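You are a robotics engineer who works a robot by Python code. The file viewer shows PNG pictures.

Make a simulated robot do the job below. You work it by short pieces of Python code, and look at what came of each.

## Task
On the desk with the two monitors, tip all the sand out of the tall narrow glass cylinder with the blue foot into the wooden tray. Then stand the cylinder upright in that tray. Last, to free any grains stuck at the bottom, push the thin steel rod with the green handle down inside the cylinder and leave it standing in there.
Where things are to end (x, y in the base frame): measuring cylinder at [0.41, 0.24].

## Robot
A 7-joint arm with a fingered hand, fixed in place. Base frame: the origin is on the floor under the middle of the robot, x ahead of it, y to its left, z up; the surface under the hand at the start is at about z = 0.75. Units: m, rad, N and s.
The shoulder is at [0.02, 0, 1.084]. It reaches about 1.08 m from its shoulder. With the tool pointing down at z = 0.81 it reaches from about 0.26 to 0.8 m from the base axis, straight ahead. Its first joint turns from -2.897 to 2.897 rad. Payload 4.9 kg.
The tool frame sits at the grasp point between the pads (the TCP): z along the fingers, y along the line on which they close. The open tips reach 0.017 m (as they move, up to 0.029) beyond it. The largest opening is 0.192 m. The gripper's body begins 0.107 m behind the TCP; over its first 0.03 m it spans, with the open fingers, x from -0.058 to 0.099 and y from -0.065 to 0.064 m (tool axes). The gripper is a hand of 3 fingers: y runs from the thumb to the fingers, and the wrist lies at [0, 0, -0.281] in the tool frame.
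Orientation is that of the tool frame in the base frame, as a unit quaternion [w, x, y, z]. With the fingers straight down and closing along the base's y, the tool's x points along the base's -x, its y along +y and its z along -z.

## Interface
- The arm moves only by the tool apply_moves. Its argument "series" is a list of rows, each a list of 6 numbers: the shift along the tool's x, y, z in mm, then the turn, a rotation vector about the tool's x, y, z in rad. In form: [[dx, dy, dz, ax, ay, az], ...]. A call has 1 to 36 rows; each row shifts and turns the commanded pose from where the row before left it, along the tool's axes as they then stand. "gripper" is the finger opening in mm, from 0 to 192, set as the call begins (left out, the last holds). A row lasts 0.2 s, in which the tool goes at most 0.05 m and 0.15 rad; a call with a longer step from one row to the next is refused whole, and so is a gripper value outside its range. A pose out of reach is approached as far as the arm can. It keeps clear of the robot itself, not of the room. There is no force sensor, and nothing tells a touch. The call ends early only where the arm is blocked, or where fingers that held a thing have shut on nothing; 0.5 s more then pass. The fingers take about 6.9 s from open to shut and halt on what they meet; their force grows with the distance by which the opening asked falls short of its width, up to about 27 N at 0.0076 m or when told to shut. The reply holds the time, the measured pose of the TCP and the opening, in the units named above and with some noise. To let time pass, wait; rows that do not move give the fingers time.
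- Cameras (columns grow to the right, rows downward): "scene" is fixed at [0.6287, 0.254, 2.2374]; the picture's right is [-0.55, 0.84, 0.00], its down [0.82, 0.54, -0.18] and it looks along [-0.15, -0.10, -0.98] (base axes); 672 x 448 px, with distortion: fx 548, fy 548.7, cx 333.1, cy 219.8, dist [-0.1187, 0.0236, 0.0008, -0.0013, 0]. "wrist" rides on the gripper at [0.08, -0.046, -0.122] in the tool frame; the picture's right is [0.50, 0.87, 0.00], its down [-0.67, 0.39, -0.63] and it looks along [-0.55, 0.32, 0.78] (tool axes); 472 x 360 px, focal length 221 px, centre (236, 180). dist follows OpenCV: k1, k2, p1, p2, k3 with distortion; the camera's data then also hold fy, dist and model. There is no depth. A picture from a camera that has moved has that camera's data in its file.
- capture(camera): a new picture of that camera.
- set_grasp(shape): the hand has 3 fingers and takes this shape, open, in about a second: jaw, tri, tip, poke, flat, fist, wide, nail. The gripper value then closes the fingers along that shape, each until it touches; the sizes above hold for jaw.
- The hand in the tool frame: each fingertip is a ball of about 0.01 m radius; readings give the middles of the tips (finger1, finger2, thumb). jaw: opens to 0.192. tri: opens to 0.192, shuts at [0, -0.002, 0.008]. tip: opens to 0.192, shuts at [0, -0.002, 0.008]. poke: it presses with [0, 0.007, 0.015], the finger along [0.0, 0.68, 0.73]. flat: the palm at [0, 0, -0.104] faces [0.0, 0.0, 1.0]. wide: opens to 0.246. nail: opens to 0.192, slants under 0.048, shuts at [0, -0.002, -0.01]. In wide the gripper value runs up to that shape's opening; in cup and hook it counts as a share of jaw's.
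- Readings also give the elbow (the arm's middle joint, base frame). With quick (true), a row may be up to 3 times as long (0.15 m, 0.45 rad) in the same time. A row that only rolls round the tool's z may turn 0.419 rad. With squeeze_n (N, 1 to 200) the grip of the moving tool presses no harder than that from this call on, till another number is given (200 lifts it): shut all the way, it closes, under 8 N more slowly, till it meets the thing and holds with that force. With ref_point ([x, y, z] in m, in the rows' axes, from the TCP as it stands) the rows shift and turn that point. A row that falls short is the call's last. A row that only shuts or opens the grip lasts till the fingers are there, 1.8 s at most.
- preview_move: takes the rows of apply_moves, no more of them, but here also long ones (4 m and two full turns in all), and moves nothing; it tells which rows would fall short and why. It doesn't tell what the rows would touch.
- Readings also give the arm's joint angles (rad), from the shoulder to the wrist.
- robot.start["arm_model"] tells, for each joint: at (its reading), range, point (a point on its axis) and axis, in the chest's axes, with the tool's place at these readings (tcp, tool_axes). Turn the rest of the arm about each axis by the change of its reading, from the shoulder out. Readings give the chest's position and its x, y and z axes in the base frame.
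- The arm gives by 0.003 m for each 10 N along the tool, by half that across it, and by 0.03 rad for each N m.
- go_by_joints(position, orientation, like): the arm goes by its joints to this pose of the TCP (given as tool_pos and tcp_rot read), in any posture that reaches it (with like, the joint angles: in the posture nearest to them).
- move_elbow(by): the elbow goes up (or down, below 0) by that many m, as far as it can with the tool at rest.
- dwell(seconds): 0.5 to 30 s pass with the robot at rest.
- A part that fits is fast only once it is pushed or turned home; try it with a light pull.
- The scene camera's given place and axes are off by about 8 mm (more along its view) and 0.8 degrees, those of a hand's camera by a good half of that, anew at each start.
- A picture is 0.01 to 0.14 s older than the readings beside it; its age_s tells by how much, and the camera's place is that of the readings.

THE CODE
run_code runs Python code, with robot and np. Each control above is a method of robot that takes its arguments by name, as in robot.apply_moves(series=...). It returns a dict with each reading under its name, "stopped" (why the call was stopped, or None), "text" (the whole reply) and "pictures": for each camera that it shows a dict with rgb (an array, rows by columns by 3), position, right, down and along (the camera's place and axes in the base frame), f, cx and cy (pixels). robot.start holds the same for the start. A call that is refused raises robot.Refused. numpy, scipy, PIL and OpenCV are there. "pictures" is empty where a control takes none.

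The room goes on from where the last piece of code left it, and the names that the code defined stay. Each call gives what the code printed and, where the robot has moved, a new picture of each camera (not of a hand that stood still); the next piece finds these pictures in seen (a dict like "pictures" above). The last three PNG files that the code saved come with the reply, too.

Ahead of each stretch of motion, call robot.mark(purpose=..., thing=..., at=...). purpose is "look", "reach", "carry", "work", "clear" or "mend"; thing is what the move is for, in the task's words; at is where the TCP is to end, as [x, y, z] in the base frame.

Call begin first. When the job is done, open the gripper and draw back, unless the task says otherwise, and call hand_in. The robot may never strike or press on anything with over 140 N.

Request:
begin()

```text
The code runs in /workdir/runs/start0.
t: 0.0
tool_pos: [0.4213, 0.0819, 1.2158]
tcp_rot: [0.0, 0.001, 1.0, 0.001]
grip_width: 0.192
shape: jaw
fingertips: [[0.0908, 0.0525, 0.0085], [-0.091, 0.0534, 0.0079], [-0.0004, -0.107, 0.0084]]
joint angles: [-0.37, -0.171, 0.033, 1.684, 0.0, 1.595, -1.201]
elbow: [0.0029, -0.006, 1.4469]
chest position: [-0.0003, -0.0, 1.0834]
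chest axes: [[1.0, 0.0, 0.0], [0.0, 1.0, 0.0], [0.0, 0.0, 1.0]]
at 0 s; pictures: scene, wrist
```

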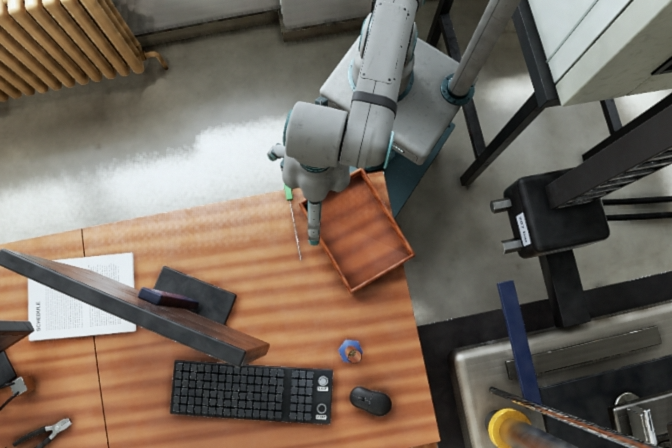

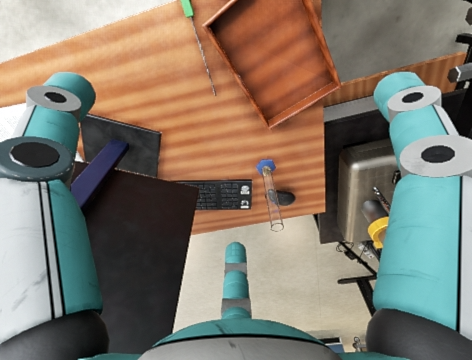

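```python
from PIL import Image
import cv2
s=robot.start
for k,v in s.items():
    if k!='pictures': print(k,v)
for c,p in s['pictures'].items():
    print(c,{k:(v if k!='rgb' else v.shape) for k,v in p.items()})
def save(img,name,box=None,sc=3):
    if box: img=img[box[1]:box[3],box[0]:box[2]]
    Image.fromarray(cv2.resize(img,None,fx=sc,fy=sc,interpolation=cv2.INTER_CUBIC)).save(name)
save(s['pictures']['scene']['rgb'],'a.png',(240,140,460,430),4)
save(s['pictures']['wrist']['rgb'],'b.png',(150,0,370,260),4)
save(s['pictures']['scene']['rgb'],'c.png',None,2)
```

```text
stopped None
text t: 0.0
tool_pos: [0.4213, 0.0819, 1.2158]
tcp_rot: [0.0, 0.001, 1.0, 0.001]
grip_width: 0.192
shape: jaw
fingertips: [[0.0908, 0.0525, 0.0085], [-0.091, 0.0534, 0.0079], [-0.0004, -0.107, 0.0084]]
joint angles: [-0.37, -0.171, 0.033, 1.684, 0.0, 1.595, -1.201]
elbow: [0.0029, -0.006, 1.4469]
chest position: [-0.0003, -0.0, 1.0834]
chest axes: [[1.0, 0.0, 0.0], [0.0, 1.0, 0.0], [0.0, 0.0, 1.0]]
t 0.0
tool_pos [0.4213, 0.0819, 1.2158]
tcp_rot [0.0, 0.001, 1.0, 0.001]
grip_width 0.192
shape jaw
fingertips [[0.0908, 0.0525, 0.0085], [-0.091, 0.0534, 0.0079], [-0.0004, -0.107, 0.0084]]
joint angles [-0.37, -0.171, 0.033, 1.684, 0.0, 1.595, -1.201]
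elbow [0.0029, -0.006, 1.4469]
chest position [-0.0003, -0.0, 1.0834]
chest axes [[1.0, 0.0, 0.0], [0.0, 1.0, 0.0], [0.0, 0.0, 1.0]]
arm_model {'at': [-0.37036, -0.17157, 0.03229, 1.68494, 0.0, 1.59575, -1.20044], 'range': [[-2.86234, 2.86234], [-1.46608, 2.05949], [-0.45379, 1.65806], [0.03491, 2.56563], [-2.86234, 2.86234], [-2.00713, 2.00713], [-3.00197, 3.00197]], 'point': [[0.02, 0.0, -0.1732], [0.02, 0.0, 0.0002], [-0.0088, -0.0112, 0.1784], [0.0043, -0.0061, 0.3631], [0.129, 0.0423, 0.4061], [0.4207, 0.0823, 0.4132], [0.4207, 0.0823, 0.3432]], 'axis': [[0.0, 0.0, -1.0], [-0.362, 0.9322, 0.0], [-0.362, 0.9322, 0.0], [-0.362, 0.9322, 0.0], [0.9319, 0.3619, 0.0251], [-0.362, 0.9322, 0.0], [0.0001, 0.0, -1.0]], 'slides': [False, False, False, False, False, False, False], 'tcp': [0.4207, 0.0824, 0.1321], 'tool_axes': [[-1.0, 0.0, -0.0001], [0.0, 1.0, 0.0], [0.0001, 0.0, -1.0]]}
scene {'position': array([0.6287, 0.254 , 2.2374]), 'right': array([-0.5491,  0.8357,  0.    ]), 'down': array([ 0.8217,  0.5399, -0.1823]), 'along': array([-0.1524, -0.1001, -0.9832]), 'f': 548.0, 'cx': 333.1, 'cy': 219.8, 'fy': 548.7, 'dist': array([-0.1187,  0.0236,  0.0008, -0.0013,  0.    ]), 'model': 'radial', 'age_s': 0.133, 'rgb': (448, 672, 3)}
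wrist {'position': array([0.3426, 0.035 , 1.3387]), 'right': array([-0.5006,  0.8657, -0.0017]), 'down': array([0.671 , 0.3892, 0.6311]), 'along': array([ 0.547 ,  0.3147, -0.7758]), 'f': 220.8, 'cx': 236.0, 'cy': 180.0, 'age_s': 0.129, 'rgb': (360, 472, 3)}
at 0 s; pictures: a.png, b.png, c.png
```

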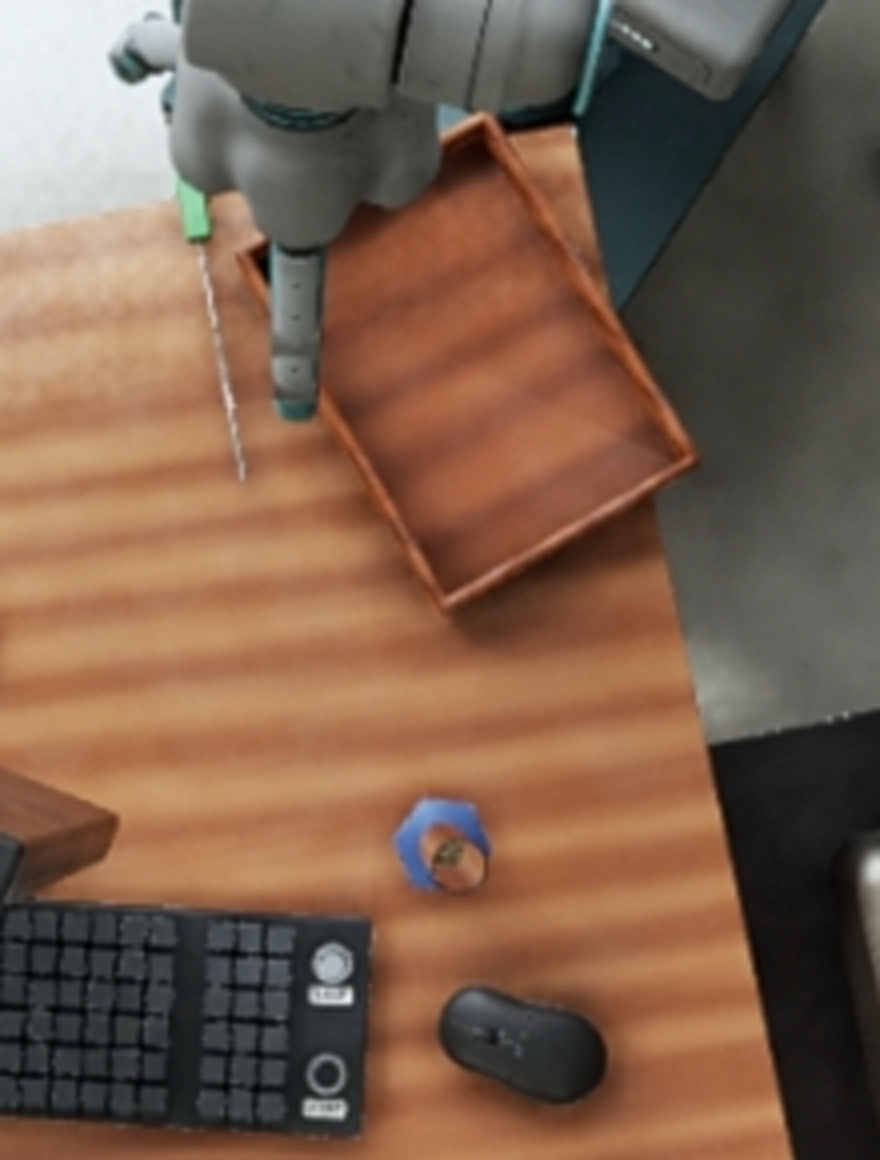

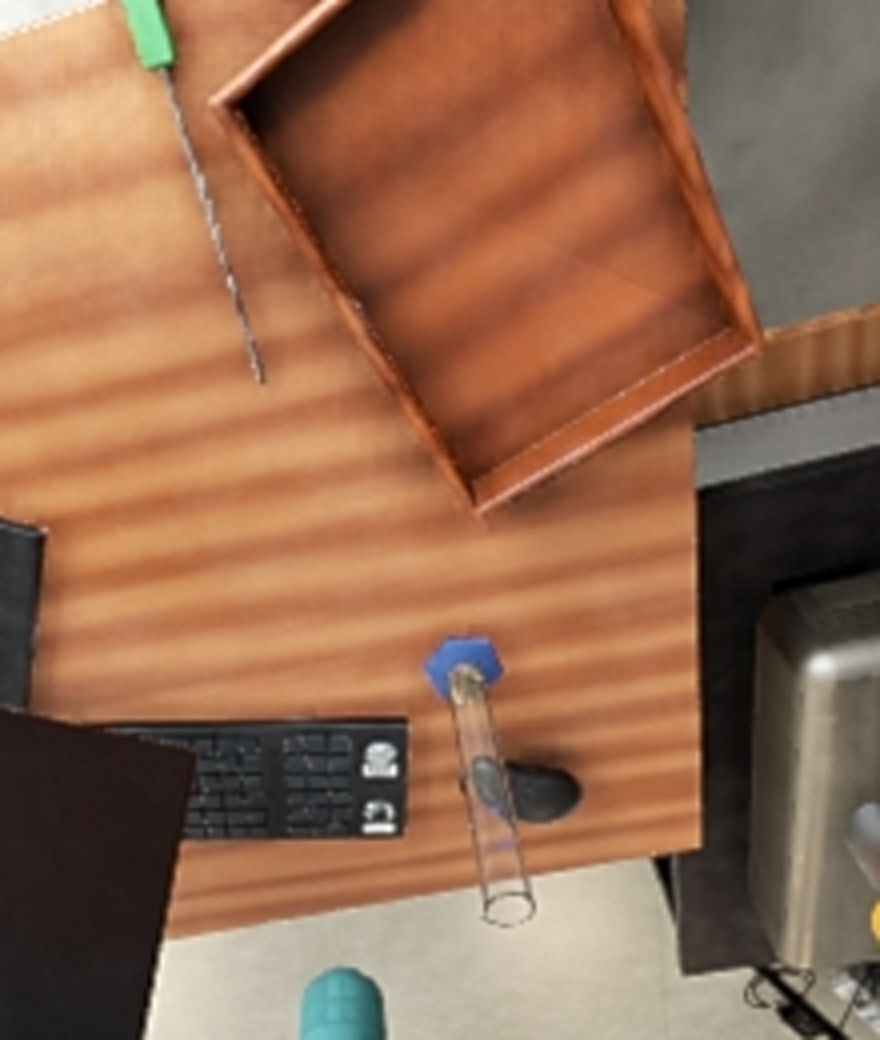

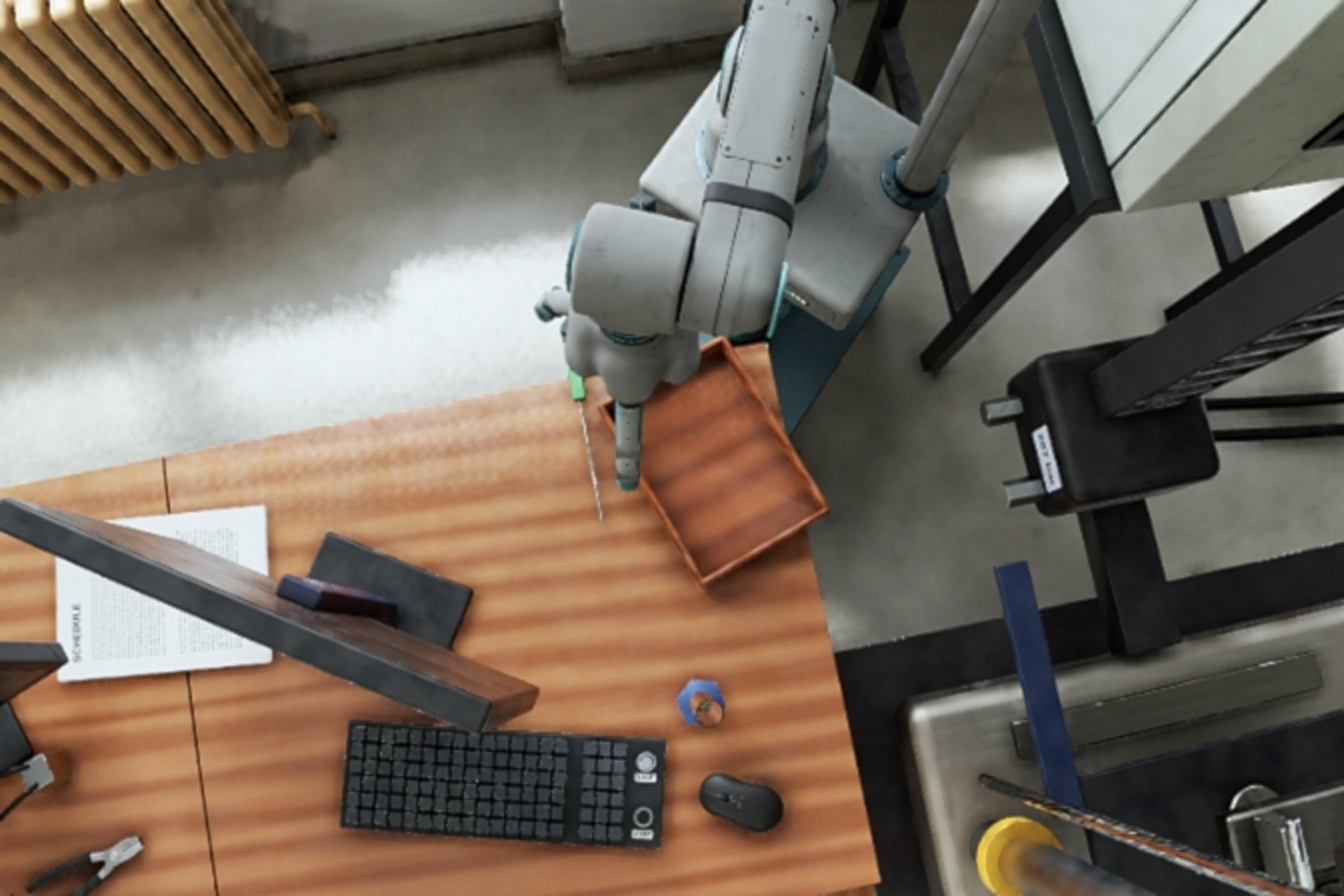

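```python
from scipy.spatial.transform import Rotation as Rot
np.set_printoptions(precision=4,suppress=True,linewidth=160)
def cap(cam,n=6):
    ps=[robot.capture(camera=cam) for _ in range(n)]
    pp=[p['pictures'][cam] for p in ps]
    out=dict(pp[0])
    out['rgb']=np.mean([p['rgb'].astype(float) for p in pp],0).round().astype(np.uint8)
    for k in ['position','right','down','along']: out[k]=np.mean([p[k] for p in pp],0)
    out['reading']=ps[-1]
    return out
def K(p): return np.array([[p['f'],0,p['cx']],[0,p.get('fy',p['f']),p['cy']],[0,0,1.]])
def ray(p,u,v):
    d=p.get('dist',None)
    xy=cv2.undistortPoints(np.array([[[u,v]]],float),K(p),np.array(d) if d is not None else None)[0,0]
    r=xy[0]*np.array(p['right'])+xy[1]*np.array(p['down'])+np.array(p['along'])
    return np.array(p['position']),r/np.linalg.norm(r)
def onz(p,u,v,z):
    o,r=ray(p,u,v); return o+r*(z-o[2])/r[2]
def proj(p,X):
    X=np.atleast_2d(X).astype(float)-np.array(p['position'])
    c=np.stack([X@np.array(p['right']),X@np.array(p['down']),X@np.array(p['along'])],1)
    d=p.get('dist',None)
    return cv2.projectPoints(c,np.zeros(3),np.zeros(3),K(p),np.array(d) if d is not None else np.zeros(5))[0][:,0]
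def tri(rays):
    A=np.zeros((3,3));b=np.zeros(3)
    for o,r in rays:
        M=np.eye(3)-np.outer(r,r);A+=M;b+=M@o
    X=np.linalg.solve(A,b)
    return X,[round(float(np.linalg.norm(np.cross(X-o,r))),4) for o,r in rays]
S0=cap('scene',10);W0=cap('wrist',10)
print(W0['reading']['text'])
print({k:W0[k] for k in ['position','right','down','along']})
def sa(x,y): return (240+(x+.5)/4-.5,140+(y+.5)/4-.5)
def wb(x,y): return (150+(x+.5)/4-.5,0+(y+.5)/4-.5)
for n,a,b in [('foot',(442,845),(464,668)),('top',(460,865),(509,908)),('trayA',(446,610),(480,516)),('trayB',(698,459),(763,345)),('trayC',(238,254),(212,101)),('rodtip',(243,482),(262,383)),('handle',(198,240),(160,68)),('kbd',(372,921),(408,718))]:
    print(n,tri([ray(S0,*sa(*a)),ray(W0,*wb(*b))]))
save(S0['rgb'],'a.png',(325,325,375,375),16)
save(W0['rgb'],'b.png',(240,150,310,240),12)
save(W0['rgb'],'c.png',None,3)
```

```text
taken
{'position': array([0.3426, 0.035 , 1.3387]), 'right': array([-0.5006,  0.8657, -0.0017]), 'down': array([0.671 , 0.3892, 0.6311]), 'along': array([ 0.547 ,  0.3147, -0.7758])}
foot (array([0.669 , 0.3365, 0.7346]), [0.0009, 0.0009])
top (array([0.666 , 0.3366, 0.9902]), [0.0005, 0.0005])
trayA (array([0.5374, 0.2532, 0.7702]), [0.0014, 0.0014])
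trayB (array([0.3576, 0.3407, 0.7643]), [0.0018, 0.0018])
trayC (array([ 0.4132, -0.0041,  0.7592]), [0.0037, 0.0037])
rodtip (array([0.5406, 0.0862, 0.7383]), [0.002, 0.002])
handle (array([ 0.4168, -0.0365,  0.7389]), [0.0035, 0.0035])
kbd (array([0.7368, 0.3244, 0.7362]), [0.0005, 0.0005])
at 0 s; pictures: a.png, b.png, c.png
```

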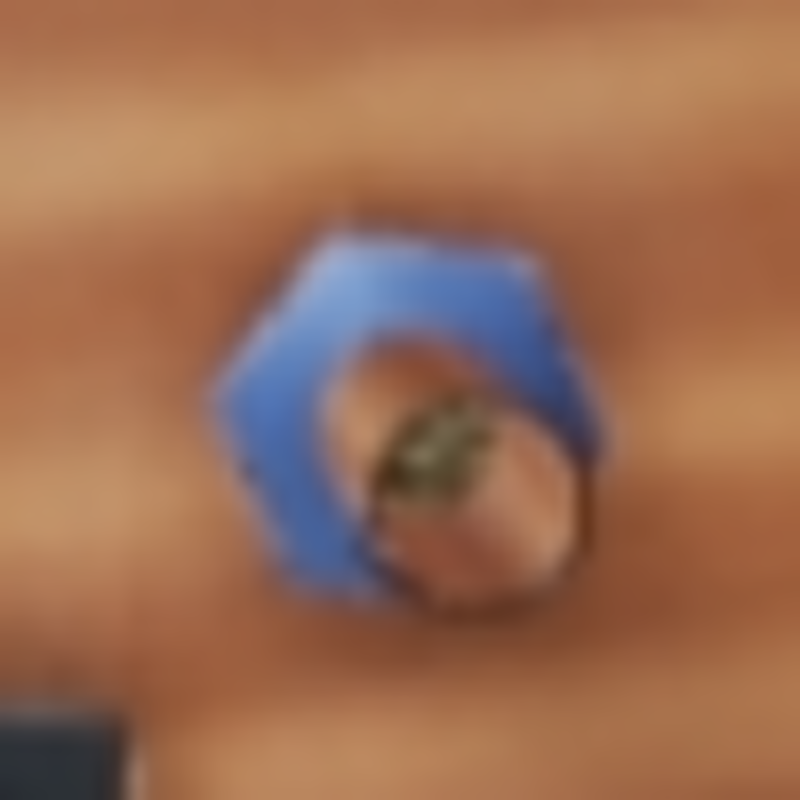

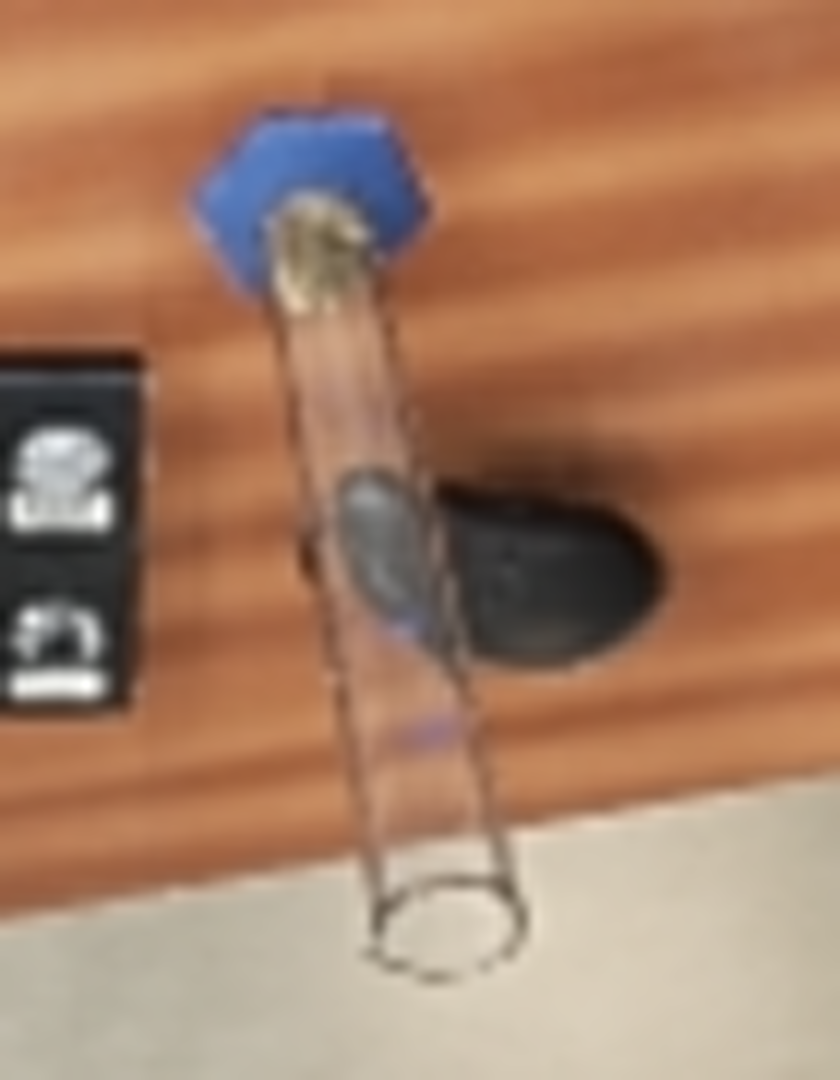

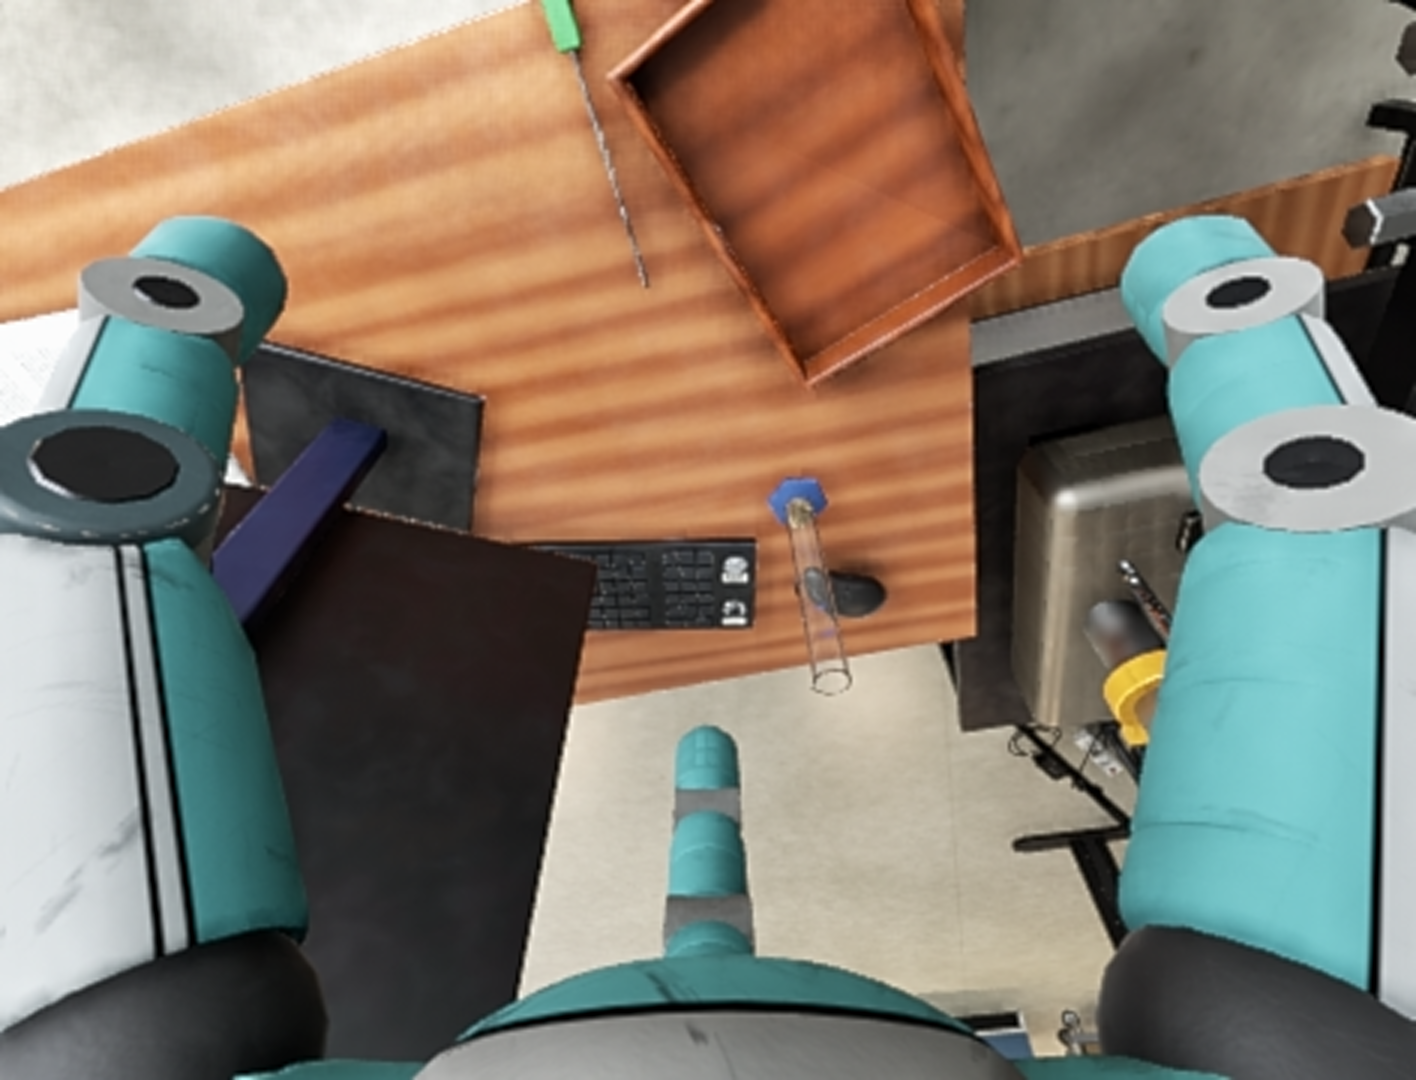

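```python
save(S0['rgb'],'a.png',(400,0,672,300),4)
save(W0['rgb'],'b.png',(352,0,472,120),8)
for n,a,b in [('pin1',(492,206),(450,73)),('pin2',(503,246),(450,73)),('montop',(245,352),(199,187)),('montop2',(241,366),(199,187)),('yellow',(510,428),(383,230)),('drilltip',(491,389),(375,189)),('deskcorner',(439,441),(325,212)),('monbase',(237,295),(161,132))]:
    print(n,tri([ray(S0,*a),ray(W0,*b)]))
for z in (0.6,0.75,0.9):
    print(z,'pole',onz(S0,457,90,z),'ped corner',onz(S0,420,164,z),onz(S0,320,92,z),'blue',onz(S0,505,283,z))
am=robot.start['arm_model']
q0=np.array(am['at']);PT=np.array(am['point']);AX=np.array(am['axis']);AX/=np.linalg.norm(AX,axis=1)[:,None];RNG=np.array(am['range'])
CH=np.array([0,0,1.0836])
def fk(q,allp=False):
    R=np.eye(3);t=np.zeros(3);pts=[]
    for i in range(7):
        pts.append(R@PT[i]+t+CH)
        Ri=Rot.from_rotvec(AX[i]*(q[i]-q0[i])).as_matrix()
        t=R@(PT[i]-Ri@PT[i])+t;R=R@Ri
    p=R@np.array(am['tcp'])+t+CH;Rt=R@np.array(am['tool_axes']).T
    return (p,Rt,np.array(pts)) if allp else (p,Rt)
print(fk(q0,True))
print(robot.preview_move(series=[[0,0,10,0,0,0]]))
```

```text
pin1 (array([0.2083, 0.4264, 0.9137]), [0.0305, 0.0305])
pin2 (array([0.2087, 0.5307, 0.7818]), [0.0015, 0.0015])
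montop (array([0.8044, 0.1356, 0.8214]), [0.0279, 0.0279])
montop2 (array([0.8447, 0.1446, 0.7763]), [0.0301, 0.0301])
yellow (array([0.6114, 0.7579, 0.8711]), [0.0011, 0.0011])
drilltip (array([0.5458, 0.7048, 0.7615]), [0.0048, 0.0048])
deskcorner (array([0.7357, 0.6661, 0.7353]), [0.0045, 0.0045])
monbase (array([ 0.7143, -0.0045,  0.7439]), [0.0022, 0.0022])
0.6 pole [-0.2001  0.1879  0.6   ] ped corner [0.0788 0.2165 0.6   ] [ 0.0507 -0.1757  0.6   ] blue [0.2517 0.6271 0.6   ]
0.75 pole [-0.1242  0.1939  0.75  ] ped corner [0.1292 0.2199 0.75  ] [ 0.1037 -0.1363  0.75  ] blue [0.2863 0.593  0.75  ]
0.9 pole [-0.0483  0.2     0.9   ] ped corner [0.1796 0.2234 0.9   ] [ 0.1566 -0.097   0.9   ] blue [0.3208 0.5588 0.9   ]
(array([0.4207, 0.0824, 1.2157]), array([[-1.    ,  0.    ,  0.0001],
       [ 0.    ,  1.    ,  0.    ],
       [-0.0001,  0.    , -1.    ]]), array([[ 0.02  ,  0.    ,  0.9104],
       [ 0.02  ,  0.    ,  1.0838],
       [-0.0088, -0.0112,  1.262 ],
       [ 0.0043, -0.0061,  1.4467],
       [ 0.129 ,  0.0423,  1.4897],
       [ 0.4207,  0.0823,  1.4968],
       [ 0.4207,  0.0823,  1.4268]]))
{'stopped': None, 'text': 'every row is in reach\nfingertips at the last pose, as now bent (base frame): [[0.33, 0.135, 1.198], [0.512, 0.135, 1.198], [0.421, -0.024, 1.198]]', 'every row is in reach': '', 'fingertips at the last pose, as now bent (base frame)': [[0.33, 0.135, 1.198], [0.512, 0.135, 1.198], [0.421, -0.024, 1.198]], 'pictures': {}}
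at 0 s; pictures: scene, wrist, a.png, b.png
```

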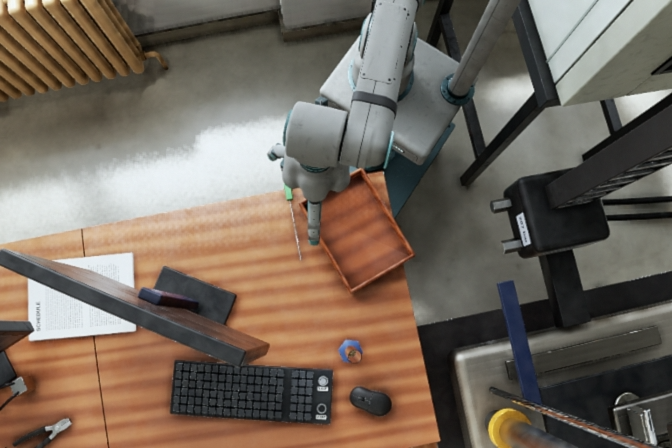

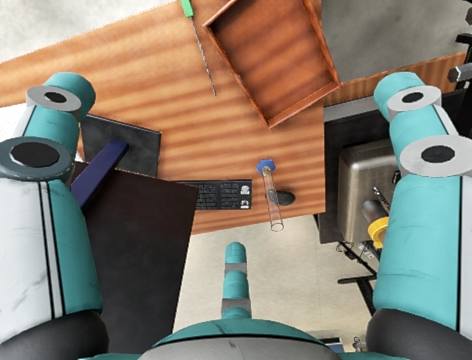

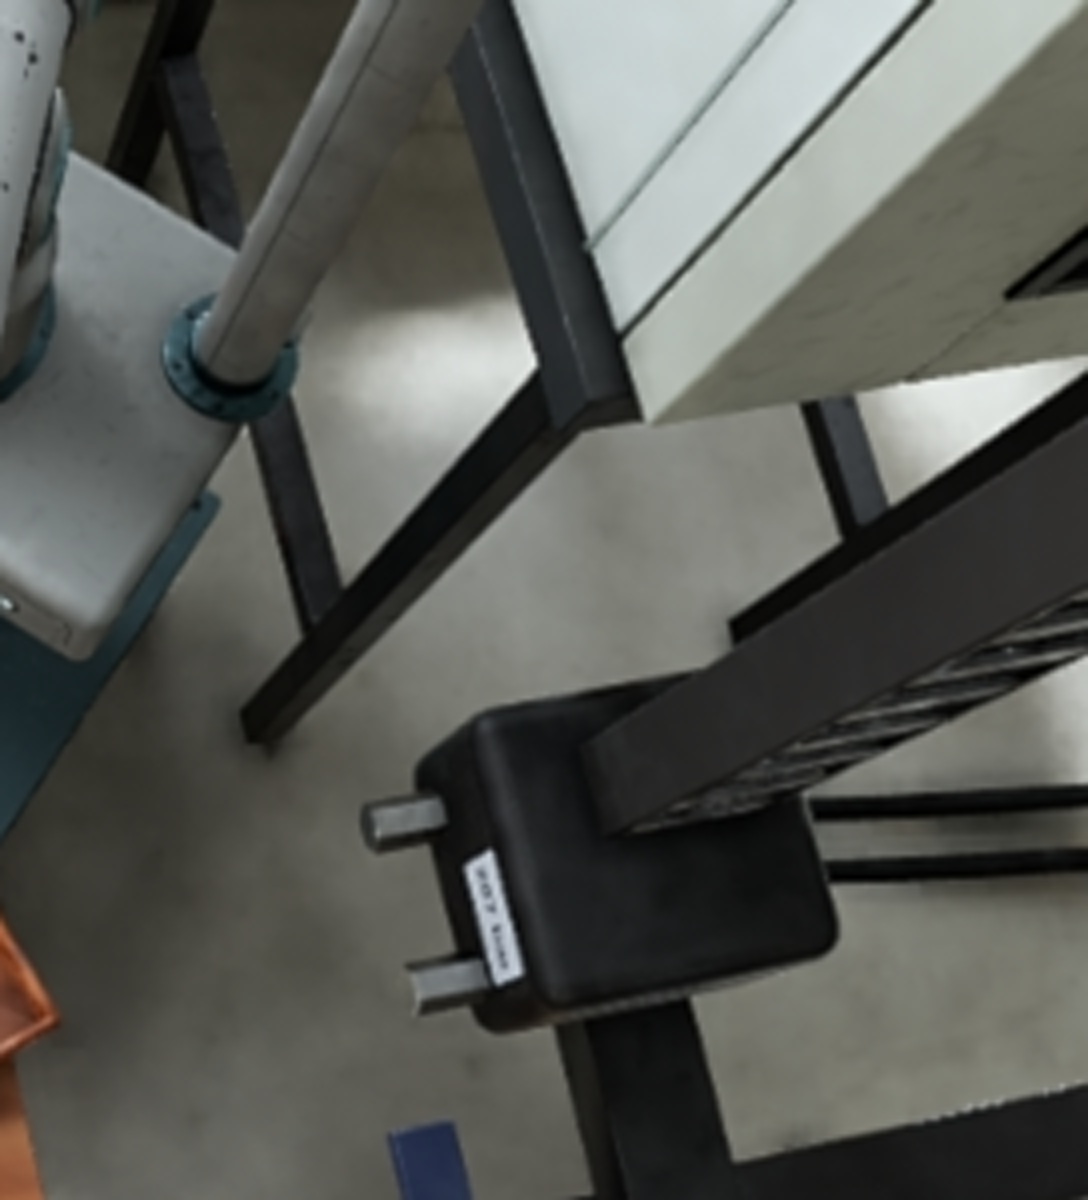

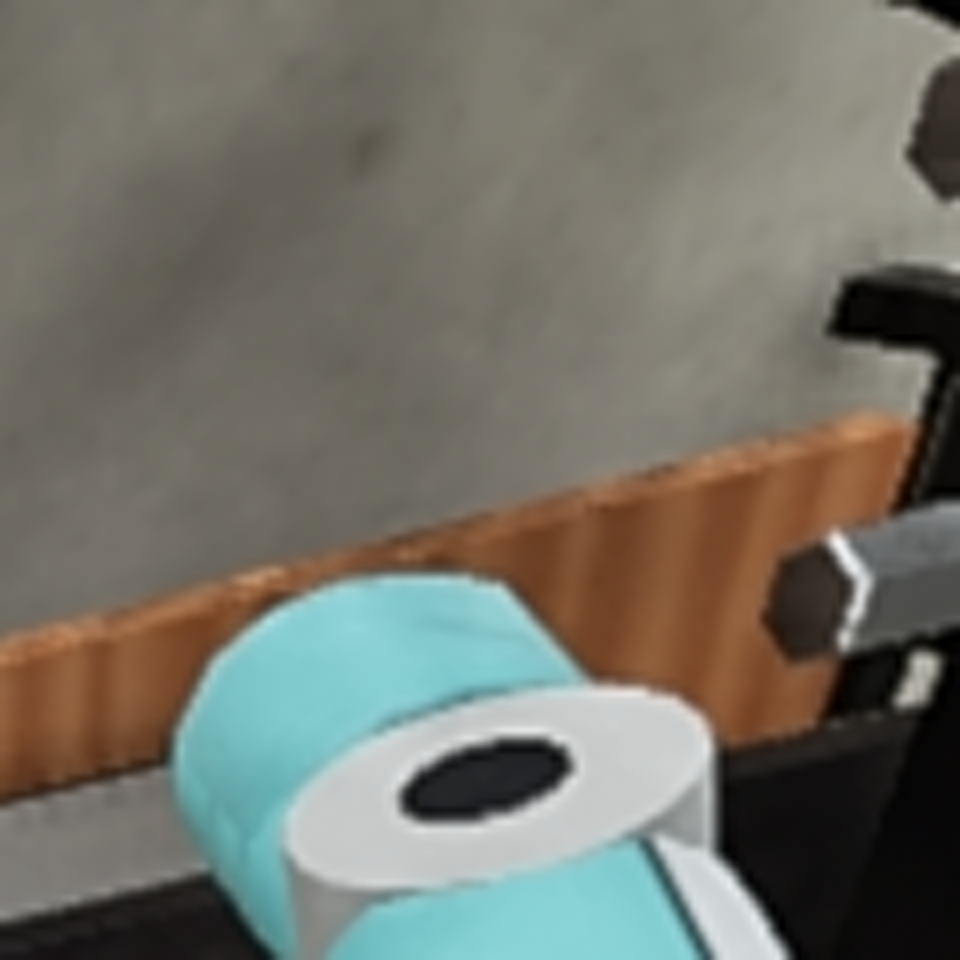

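```python
print('mon bottom corner',tri([ray(S0,269,345),ray(W0,199,187)]))
for z in (1.1,1.2,1.3): print(onz(S0,245,352,z))
def ik_step(q,p,R,it=30):
    q=q.copy()
    for _ in range(it):
        pc,Rc=fk(q)
        e=np.r_[p-pc,0.3*Rot.from_matrix(R@Rc.T).as_rotvec()]
        if np.linalg.norm(e)<1e-5:break
        J=np.zeros((6,7))
        for i in range(7):
            d=q.copy();d[i]+=1e-5;p2,R2=fk(d)
            J[:,i]=np.r_[p2-pc,0.3*Rot.from_matrix(R2@Rc.T).as_rotvec()]/1e-5
        q+=J.T@np.linalg.solve(J@J.T+1e-5*np.eye(6),e)
        q=np.clip(q,RNG[:,0],RNG[:,1])
    return q,np.linalg.norm(e)
def Rside(phi,roll=0):
    phi=np.radians(phi);z=np.array([np.cos(phi),np.sin(phi),0]);x=np.array([0,0,1.])
    return np.stack([x,np.cross(z,x),z],1)@Rot.from_rotvec([0,0,np.radians(roll)]).as_matrix()
def pose(r):
    w,x,y,z=r['tcp_rot'];return np.array(r['tool_pos']),Rot.from_quat([x,y,z,w]).as_matrix()
def ease(n,a=0.25):
    t=(np.arange(n)+.5)/n
    v=np.minimum(1,np.minimum(t,1-t)/a); v=np.sin(v*np.pi/2)
    return np.cumsum(v)/v.sum()
def rows_of(p,R,path):
    rows=[]
    for pn,Rn in path:
        rows.append([float(x) for x in np.r_[R.T@(pn-p)*1000,Rot.from_matrix(R.T@Rn).as_rotvec()]]);p,R=pn,Rn
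    return rows
def line(p,R,p1,R1,n,a=0.25):
    w=Rot.from_matrix(R1@R.T).as_rotvec();p1=np.array(p1,float)
    return [(p+(p1-p)*s,Rot.from_rotvec(w*s).as_matrix()@R) for s in ease(n,a)]
def sim(q,path,every=3):
    for i,(p,R) in enumerate(path):
        q,e=ik_step(q,p,R)
        if i%every==0 or i==len(path)-1:
            _,_,pts=fk(q,True)
            print(i,p.round(3),'q',q.round(2),'err %.3f'%e,'wrist',pts[5].round(2),'elb',pts[3].round(2),'j5',pts[4].round(2))
    return q
p,R=pose(robot.start)
R1=Rside(-3)
print(Rot.from_matrix(R1@R.T).as_rotvec())
path=line(p,R,[0.54,0.33,0.89],R1,30)
qa=sim(q0,path)
print('grasp');qb=sim(qa,line(path[-1][0],R1,[0.655,0.325,0.88],R1,5),5)
print('place');qc=sim(qb,line(np.array([0.655,0.325,0.94]),R1,[0.41,0.24,0.89],Rside(-18),10),5)
print('pour');qd=sim(qc,line(np.array([0.41,0.24,0.89]),Rside(-18),[0.42,0.23,0.87],Rside(-18,135),20),10)
```

```text
mon bottom corner (array([0.7656, 0.1531, 0.8486]), [0.0001, 0.0001])
[0.7797 0.1385 1.1   ]
[0.7664 0.1486 1.2   ]
[0.7531 0.1588 1.3   ]
[-2.1968  0.0575  2.1969]
0 [0.422 0.083 1.214] q [-0.38 -0.17  0.03  1.68 -0.01  1.59 -1.2 ] err 0.000 wrist [0.42 0.08 1.5 ] elb [ 0.01 -0.01  1.45] j5 [0.13 0.04 1.49]
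3 [0.429 0.098 1.195] q [-0.48 -0.14  0.06  1.7  -0.13  1.58 -1.23] err 0.000 wrist [0.43 0.14 1.47] elb [0.02 0.   1.45] j5 [0.14 0.06 1.48]
6 [0.442 0.125 1.159] q [-0.65 -0.07  0.11  1.73 -0.33  1.55 -1.27] err 0.000 wrist [0.42 0.23 1.42] elb [0.05 0.02 1.44] j5 [0.16 0.11 1.46]
9 [0.456 0.155 1.119] q [-0.8   0.01  0.18  1.77 -0.55  1.53 -1.32] err 0.000 wrist [0.41 0.31 1.35] elb [0.07 0.05 1.43] j5 [0.17 0.15 1.42]
12 [0.471 0.186 1.079] q [-0.92  0.1   0.25  1.81 -0.77  1.5  -1.37] err 0.000 wrist [0.37 0.38 1.26] elb [0.09 0.09 1.42] j5 [0.17 0.2  1.38]
15 [0.485 0.216 1.04 ] q [-0.99  0.2   0.32  1.86 -1.    1.47 -1.41] err 0.000 wrist [0.34 0.42 1.17] elb [0.11 0.13 1.4 ] j5 [0.17 0.24 1.33]
18 [0.5   0.246 1.   ] q [-1.03  0.29  0.39  1.9  -1.26  1.45 -1.45] err 0.000 wrist [0.3  0.43 1.07] elb [0.12 0.17 1.37] j5 [0.17 0.26 1.28]
21 [0.514 0.277 0.96 ] q [-1.03  0.37  0.46  1.93 -1.56  1.45 -1.5 ] err 0.000 wrist [0.27 0.41 0.99] elb [0.14 0.19 1.35] j5 [0.18 0.27 1.23]
24 [0.528 0.306 0.922] q [-0.96  0.45  0.51  1.95 -1.9   1.47 -1.57] err 0.000 wrist [0.26 0.38 0.93] elb [0.16 0.21 1.32] j5 [0.2  0.26 1.19]
27 [0.538 0.326 0.895] q [-0.89  0.51  0.53  1.95 -2.16  1.49 -1.66] err 0.000 wrist [0.26 0.35 0.9 ] elb [0.19 0.2  1.3 ] j5 [0.23 0.25 1.17]
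29 [0.54 0.33 0.89] q [-0.87  0.52  0.54  1.95 -2.22  1.49 -1.68] err 0.000 wrist [0.26 0.34 0.89] elb [0.19 0.2  1.29] j5 [0.23 0.25 1.17]
grasp
0 [0.556 0.329 0.889] q [-0.83  0.54  0.53  1.92 -2.25  1.47 -1.69] err 0.000 wrist [0.28 0.34 0.89] elb [0.2  0.2  1.29] j5 [0.24 0.24 1.16]
4 [0.655 0.325 0.88 ] q [-0.66  0.67  0.47  1.73 -2.41  1.37 -1.75] err 0.000 wrist [0.37 0.34 0.88] elb [0.25 0.18 1.26] j5 [0.31 0.23 1.14]
place
0 [0.646 0.322 0.938] q [-0.67  0.53  0.45  1.83 -2.38  1.33 -1.8 ] err 0.000 wrist [0.37 0.34 0.94] elb [0.23 0.16 1.31] j5 [0.29 0.21 1.19]
5 [0.503 0.272 0.909] q [-0.94  0.42  0.56  2.06 -1.98  1.53 -1.67] err 0.000 wrist [0.23 0.33 0.91] elb [0.16 0.2  1.32] j5 [0.2  0.24 1.19]
9 [0.41 0.24 0.89] q [-1.2   0.4   0.61  2.14 -1.63  1.57 -1.56] err 0.000 wrist [0.14 0.33 0.89] elb [0.11 0.23 1.31] j5 [0.12 0.26 1.18]
pour
0 [0.41 0.24 0.89] q [-1.2   0.4   0.61  2.14 -1.63  1.57 -1.54] err 0.000 wrist [0.14 0.33 0.89] elb [0.11 0.23 1.31] j5 [0.12 0.26 1.18]
10 [0.416 0.234 0.879] q [-1.18  0.33  0.78  2.03 -1.65  1.57 -0.25] err 0.000 wrist [0.15 0.32 0.88] elb [0.11 0.22 1.3 ] j5 [0.13 0.26 1.17]
19 [0.42 0.23 0.87] q [-1.15  0.26  0.92  1.94 -1.67  1.57  0.77] err 0.000 wrist [0.15 0.32 0.87] elb [0.11 0.21 1.29] j5 [0.13 0.25 1.16]
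at 0 s; pictures: none, as the robot has not moved
```

```python
p,R=pose(robot.start)
path=line(p,R,[0.555,0.328,0.89],Rside(-3),27)
rows=rows_of(p,R,path)
print(np.abs(np.array(rows)[:,3:]).max(),np.linalg.norm(np.array(rows)[:,3:],axis=1).max())
pv=robot.preview_move(series=rows);print(pv['text'])
if 'every row is in reach' in pv['text']:
    robot.mark(purpose='reach',thing='tall narrow glass cylinder with the blue foot',at=[0.655,0.323,0.885])
    r=robot.apply_moves(series=rows,gripper=96);print(r['text'])
    cmd=path[-1]
    W1=cap('wrist',8);S1=cap('scene',8);r1=r
    save(W1['rgb'],'a.png',None,3);save(S1['rgb'],'b.png',(220,80,520,400),4)
```

```text
0.09934341704843307 0.14051320914095652
every row is in reach
fingertips at the last pose, as now bent (base frame): [[0.559, 0.275, 0.981], [0.559, 0.275, 0.799], [0.567, 0.434, 0.889]]
t: 5.7
tool_pos: [0.5518, 0.3272, 0.8881]
tcp_rot: [0.02, 0.708, -0.019, 0.706]
grip_width: 0.0954
shape: jaw
fingertips: [[0.0498, 0.029, 0.0088], [-0.05, 0.0282, 0.0086], [0.0003, -0.0578, 0.0074]]
joint angles: [-0.836, 0.524, 0.55, 1.916, -2.244, 1.473, -1.689]
elbow: [0.1994, 0.1998, 1.2916]
joints allow a turn about the tool's z of: [4.712, -1.222]
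chest position: [-0.0002, 0.0001, 1.0834]
chest axes: [[1.0, 0.0, -0.0001], [0.0, 1.0, -0.0001], [0.0001, 0.0001, 1.0]]
at 6 s; pictures: scene, wrist, a.png, b.png
```

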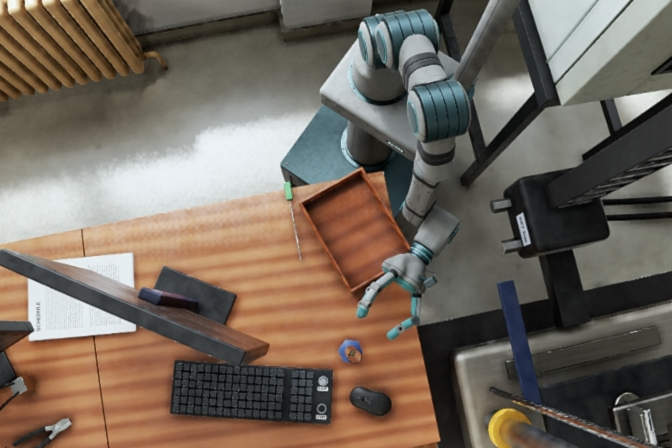

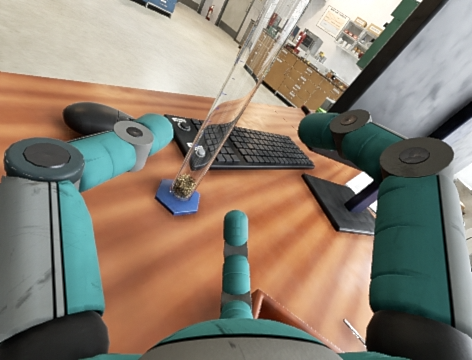

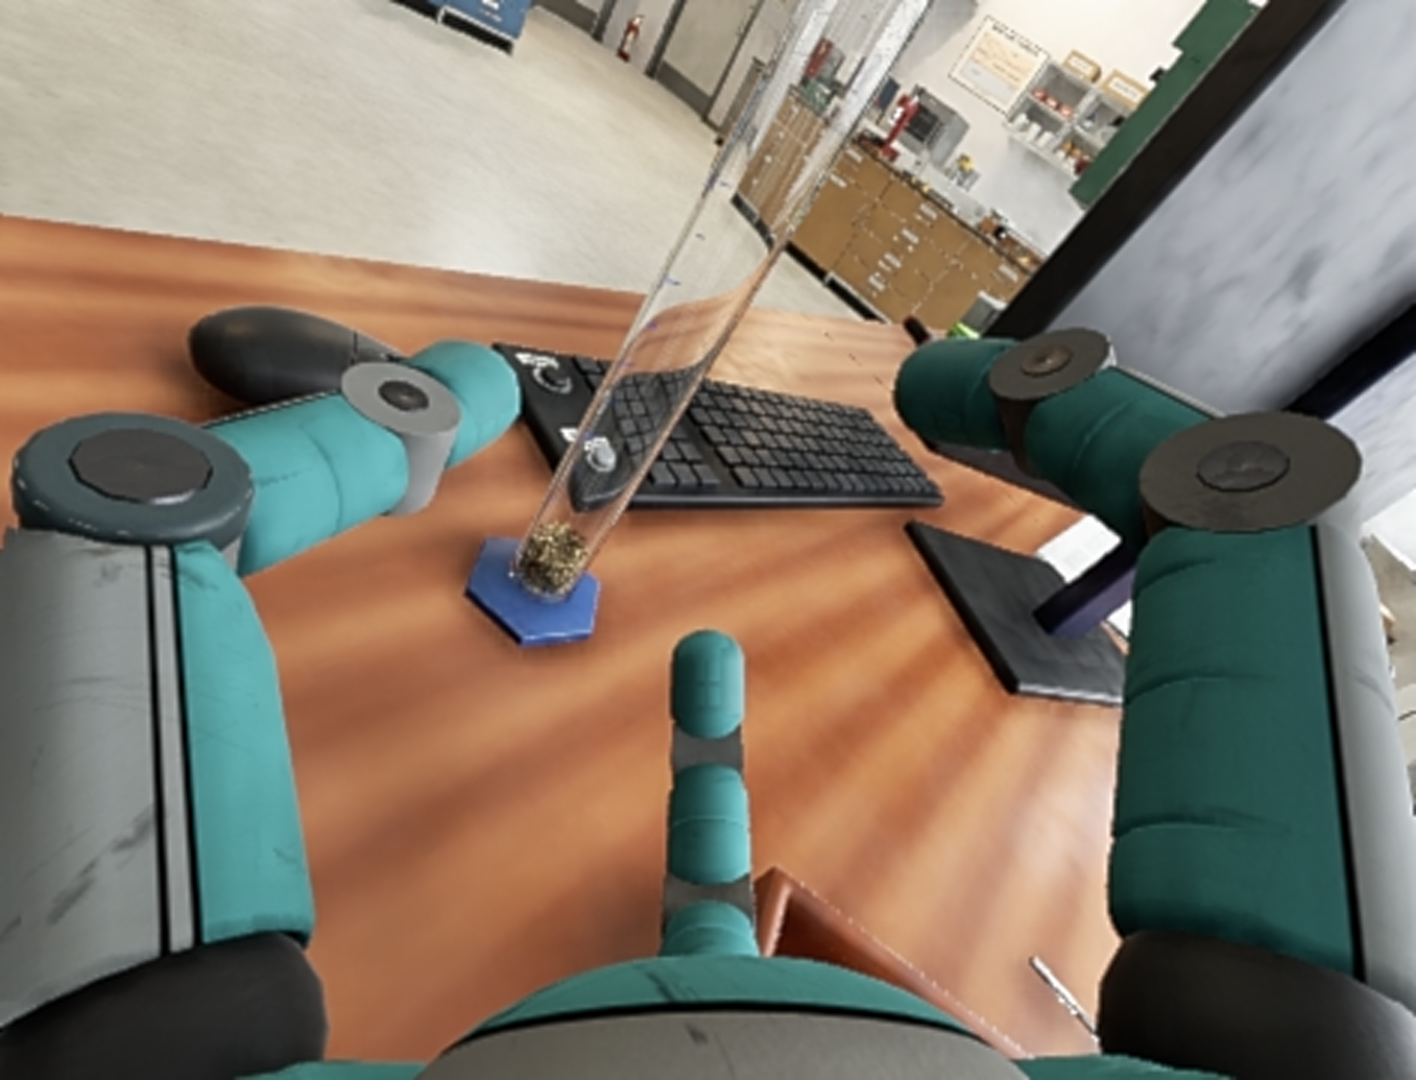

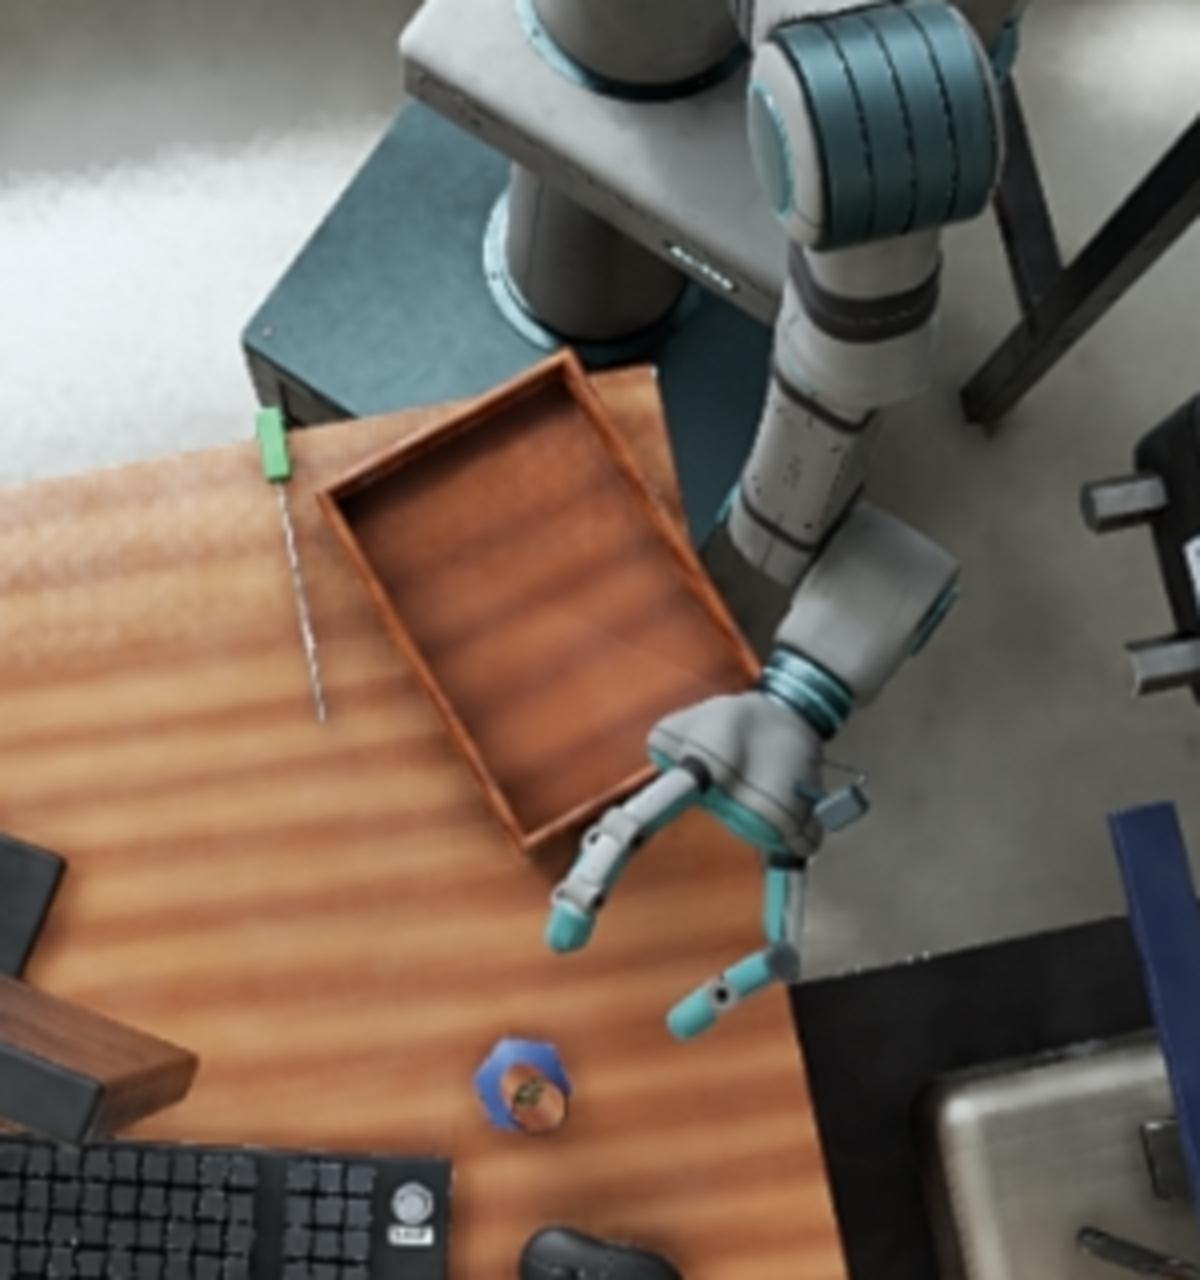

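```python
def tiles(items,name,half=12,sc=14,cols=4):
    ims=[]
    for lab,p,(u,v),*more in items:
        u0,v0=int(round(u))-half,int(round(v))-half
        pad=np.pad(p['rgb'],((80,80),(80,80),(0,0)))
        im=cv2.resize(pad[v0+80:v0+80+2*half+1,u0+80:u0+80+2*half+1],None,fx=sc,fy=sc,interpolation=cv2.INTER_CUBIC).copy()
        st=5 if half<=20 else 10
        for k in range(2*half+1):
            c=int((k+.5)*sc)
            if (u0+k)%st==0: cv2.line(im,(c,0),(c,7),(255,255,0),1);cv2.putText(im,str(u0+k),(c-12,20),0,.4,(255,255,0),1)
            if (v0+k)%st==0: cv2.line(im,(0,c),(7,c),(255,255,0),1);cv2.putText(im,str(v0+k),(9,c+4),0,.4,(255,255,0),1)
        for (a,b) in [(u,v)]+(list(more[0]) if more else []):
            cv2.circle(im,(int((a-u0+.5)*sc),int((b-v0+.5)*sc)),2,(255,0,255),-1)
        cv2.putText(im,lab,(40,im.shape[0]-8),0,.5,(0,255,0),1)
        ims.append(np.pad(im,((2,2),(2,2),(0,0))))
    while len(ims)%cols: ims.append(np.zeros_like(ims[0]))
    Image.fromarray(np.vstack([np.hstack(ims[i:i+cols]) for i in range(0,len(ims),cols)])).save(name)
tiles([('W1 foot',W1,(178,196)),('W0 foot',W0,(266,167)),('S foot',S1,(350,351))],'a.png',half=28,sc=9,cols=3)
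F={'trayA':{'S':(351,292),'W0':(269.6,128.6),'W1':(258.5,288.5)},
'rodtip':{'S':(300.3,260),'W0':(215.1,95.4),'W1':(344,319.5)},
'monbase':{'S':(236.5,294.5),'W0':(161.3,132),'W1':(302,173.5)},
'knob1':{'S':(322.7,380.3),'W0':(244.8,188.5),'W1':(200,151)},
'knob2':{'S':(321.2,408),'W0':(244.3,203),'W1':(184,124.5)},
'kbdfar':{'S':(329.8,423.8),'W0':(250.7,209),'W1':(164.5,114)},
'kbdleft':{'S':(174.5,360),'W1':(314,165)},
'trayB':{'S':(414.2,254.5),'W0':(340.4,85.9)},
'trayC':{'S':(299,203),'W0':(202.6,24.9)},
'deskc':{'S':(439,441),'W0':(325,212)}}
PIC={'S':S1,'W0':W0,'W1':W1}
it=[(n+' '+c,(S0 if (c=='S' and n=='trayB') else PIC[c]),uv) for n in F for c,uv in F[n].items() if n!='knob1']
tiles(it[:12],'b.png',cols=3,sc=13);tiles(it[12:],'c.png',cols=3,sc=13)
```

```text
at 6 s; pictures: a.png, b.png, c.png
```

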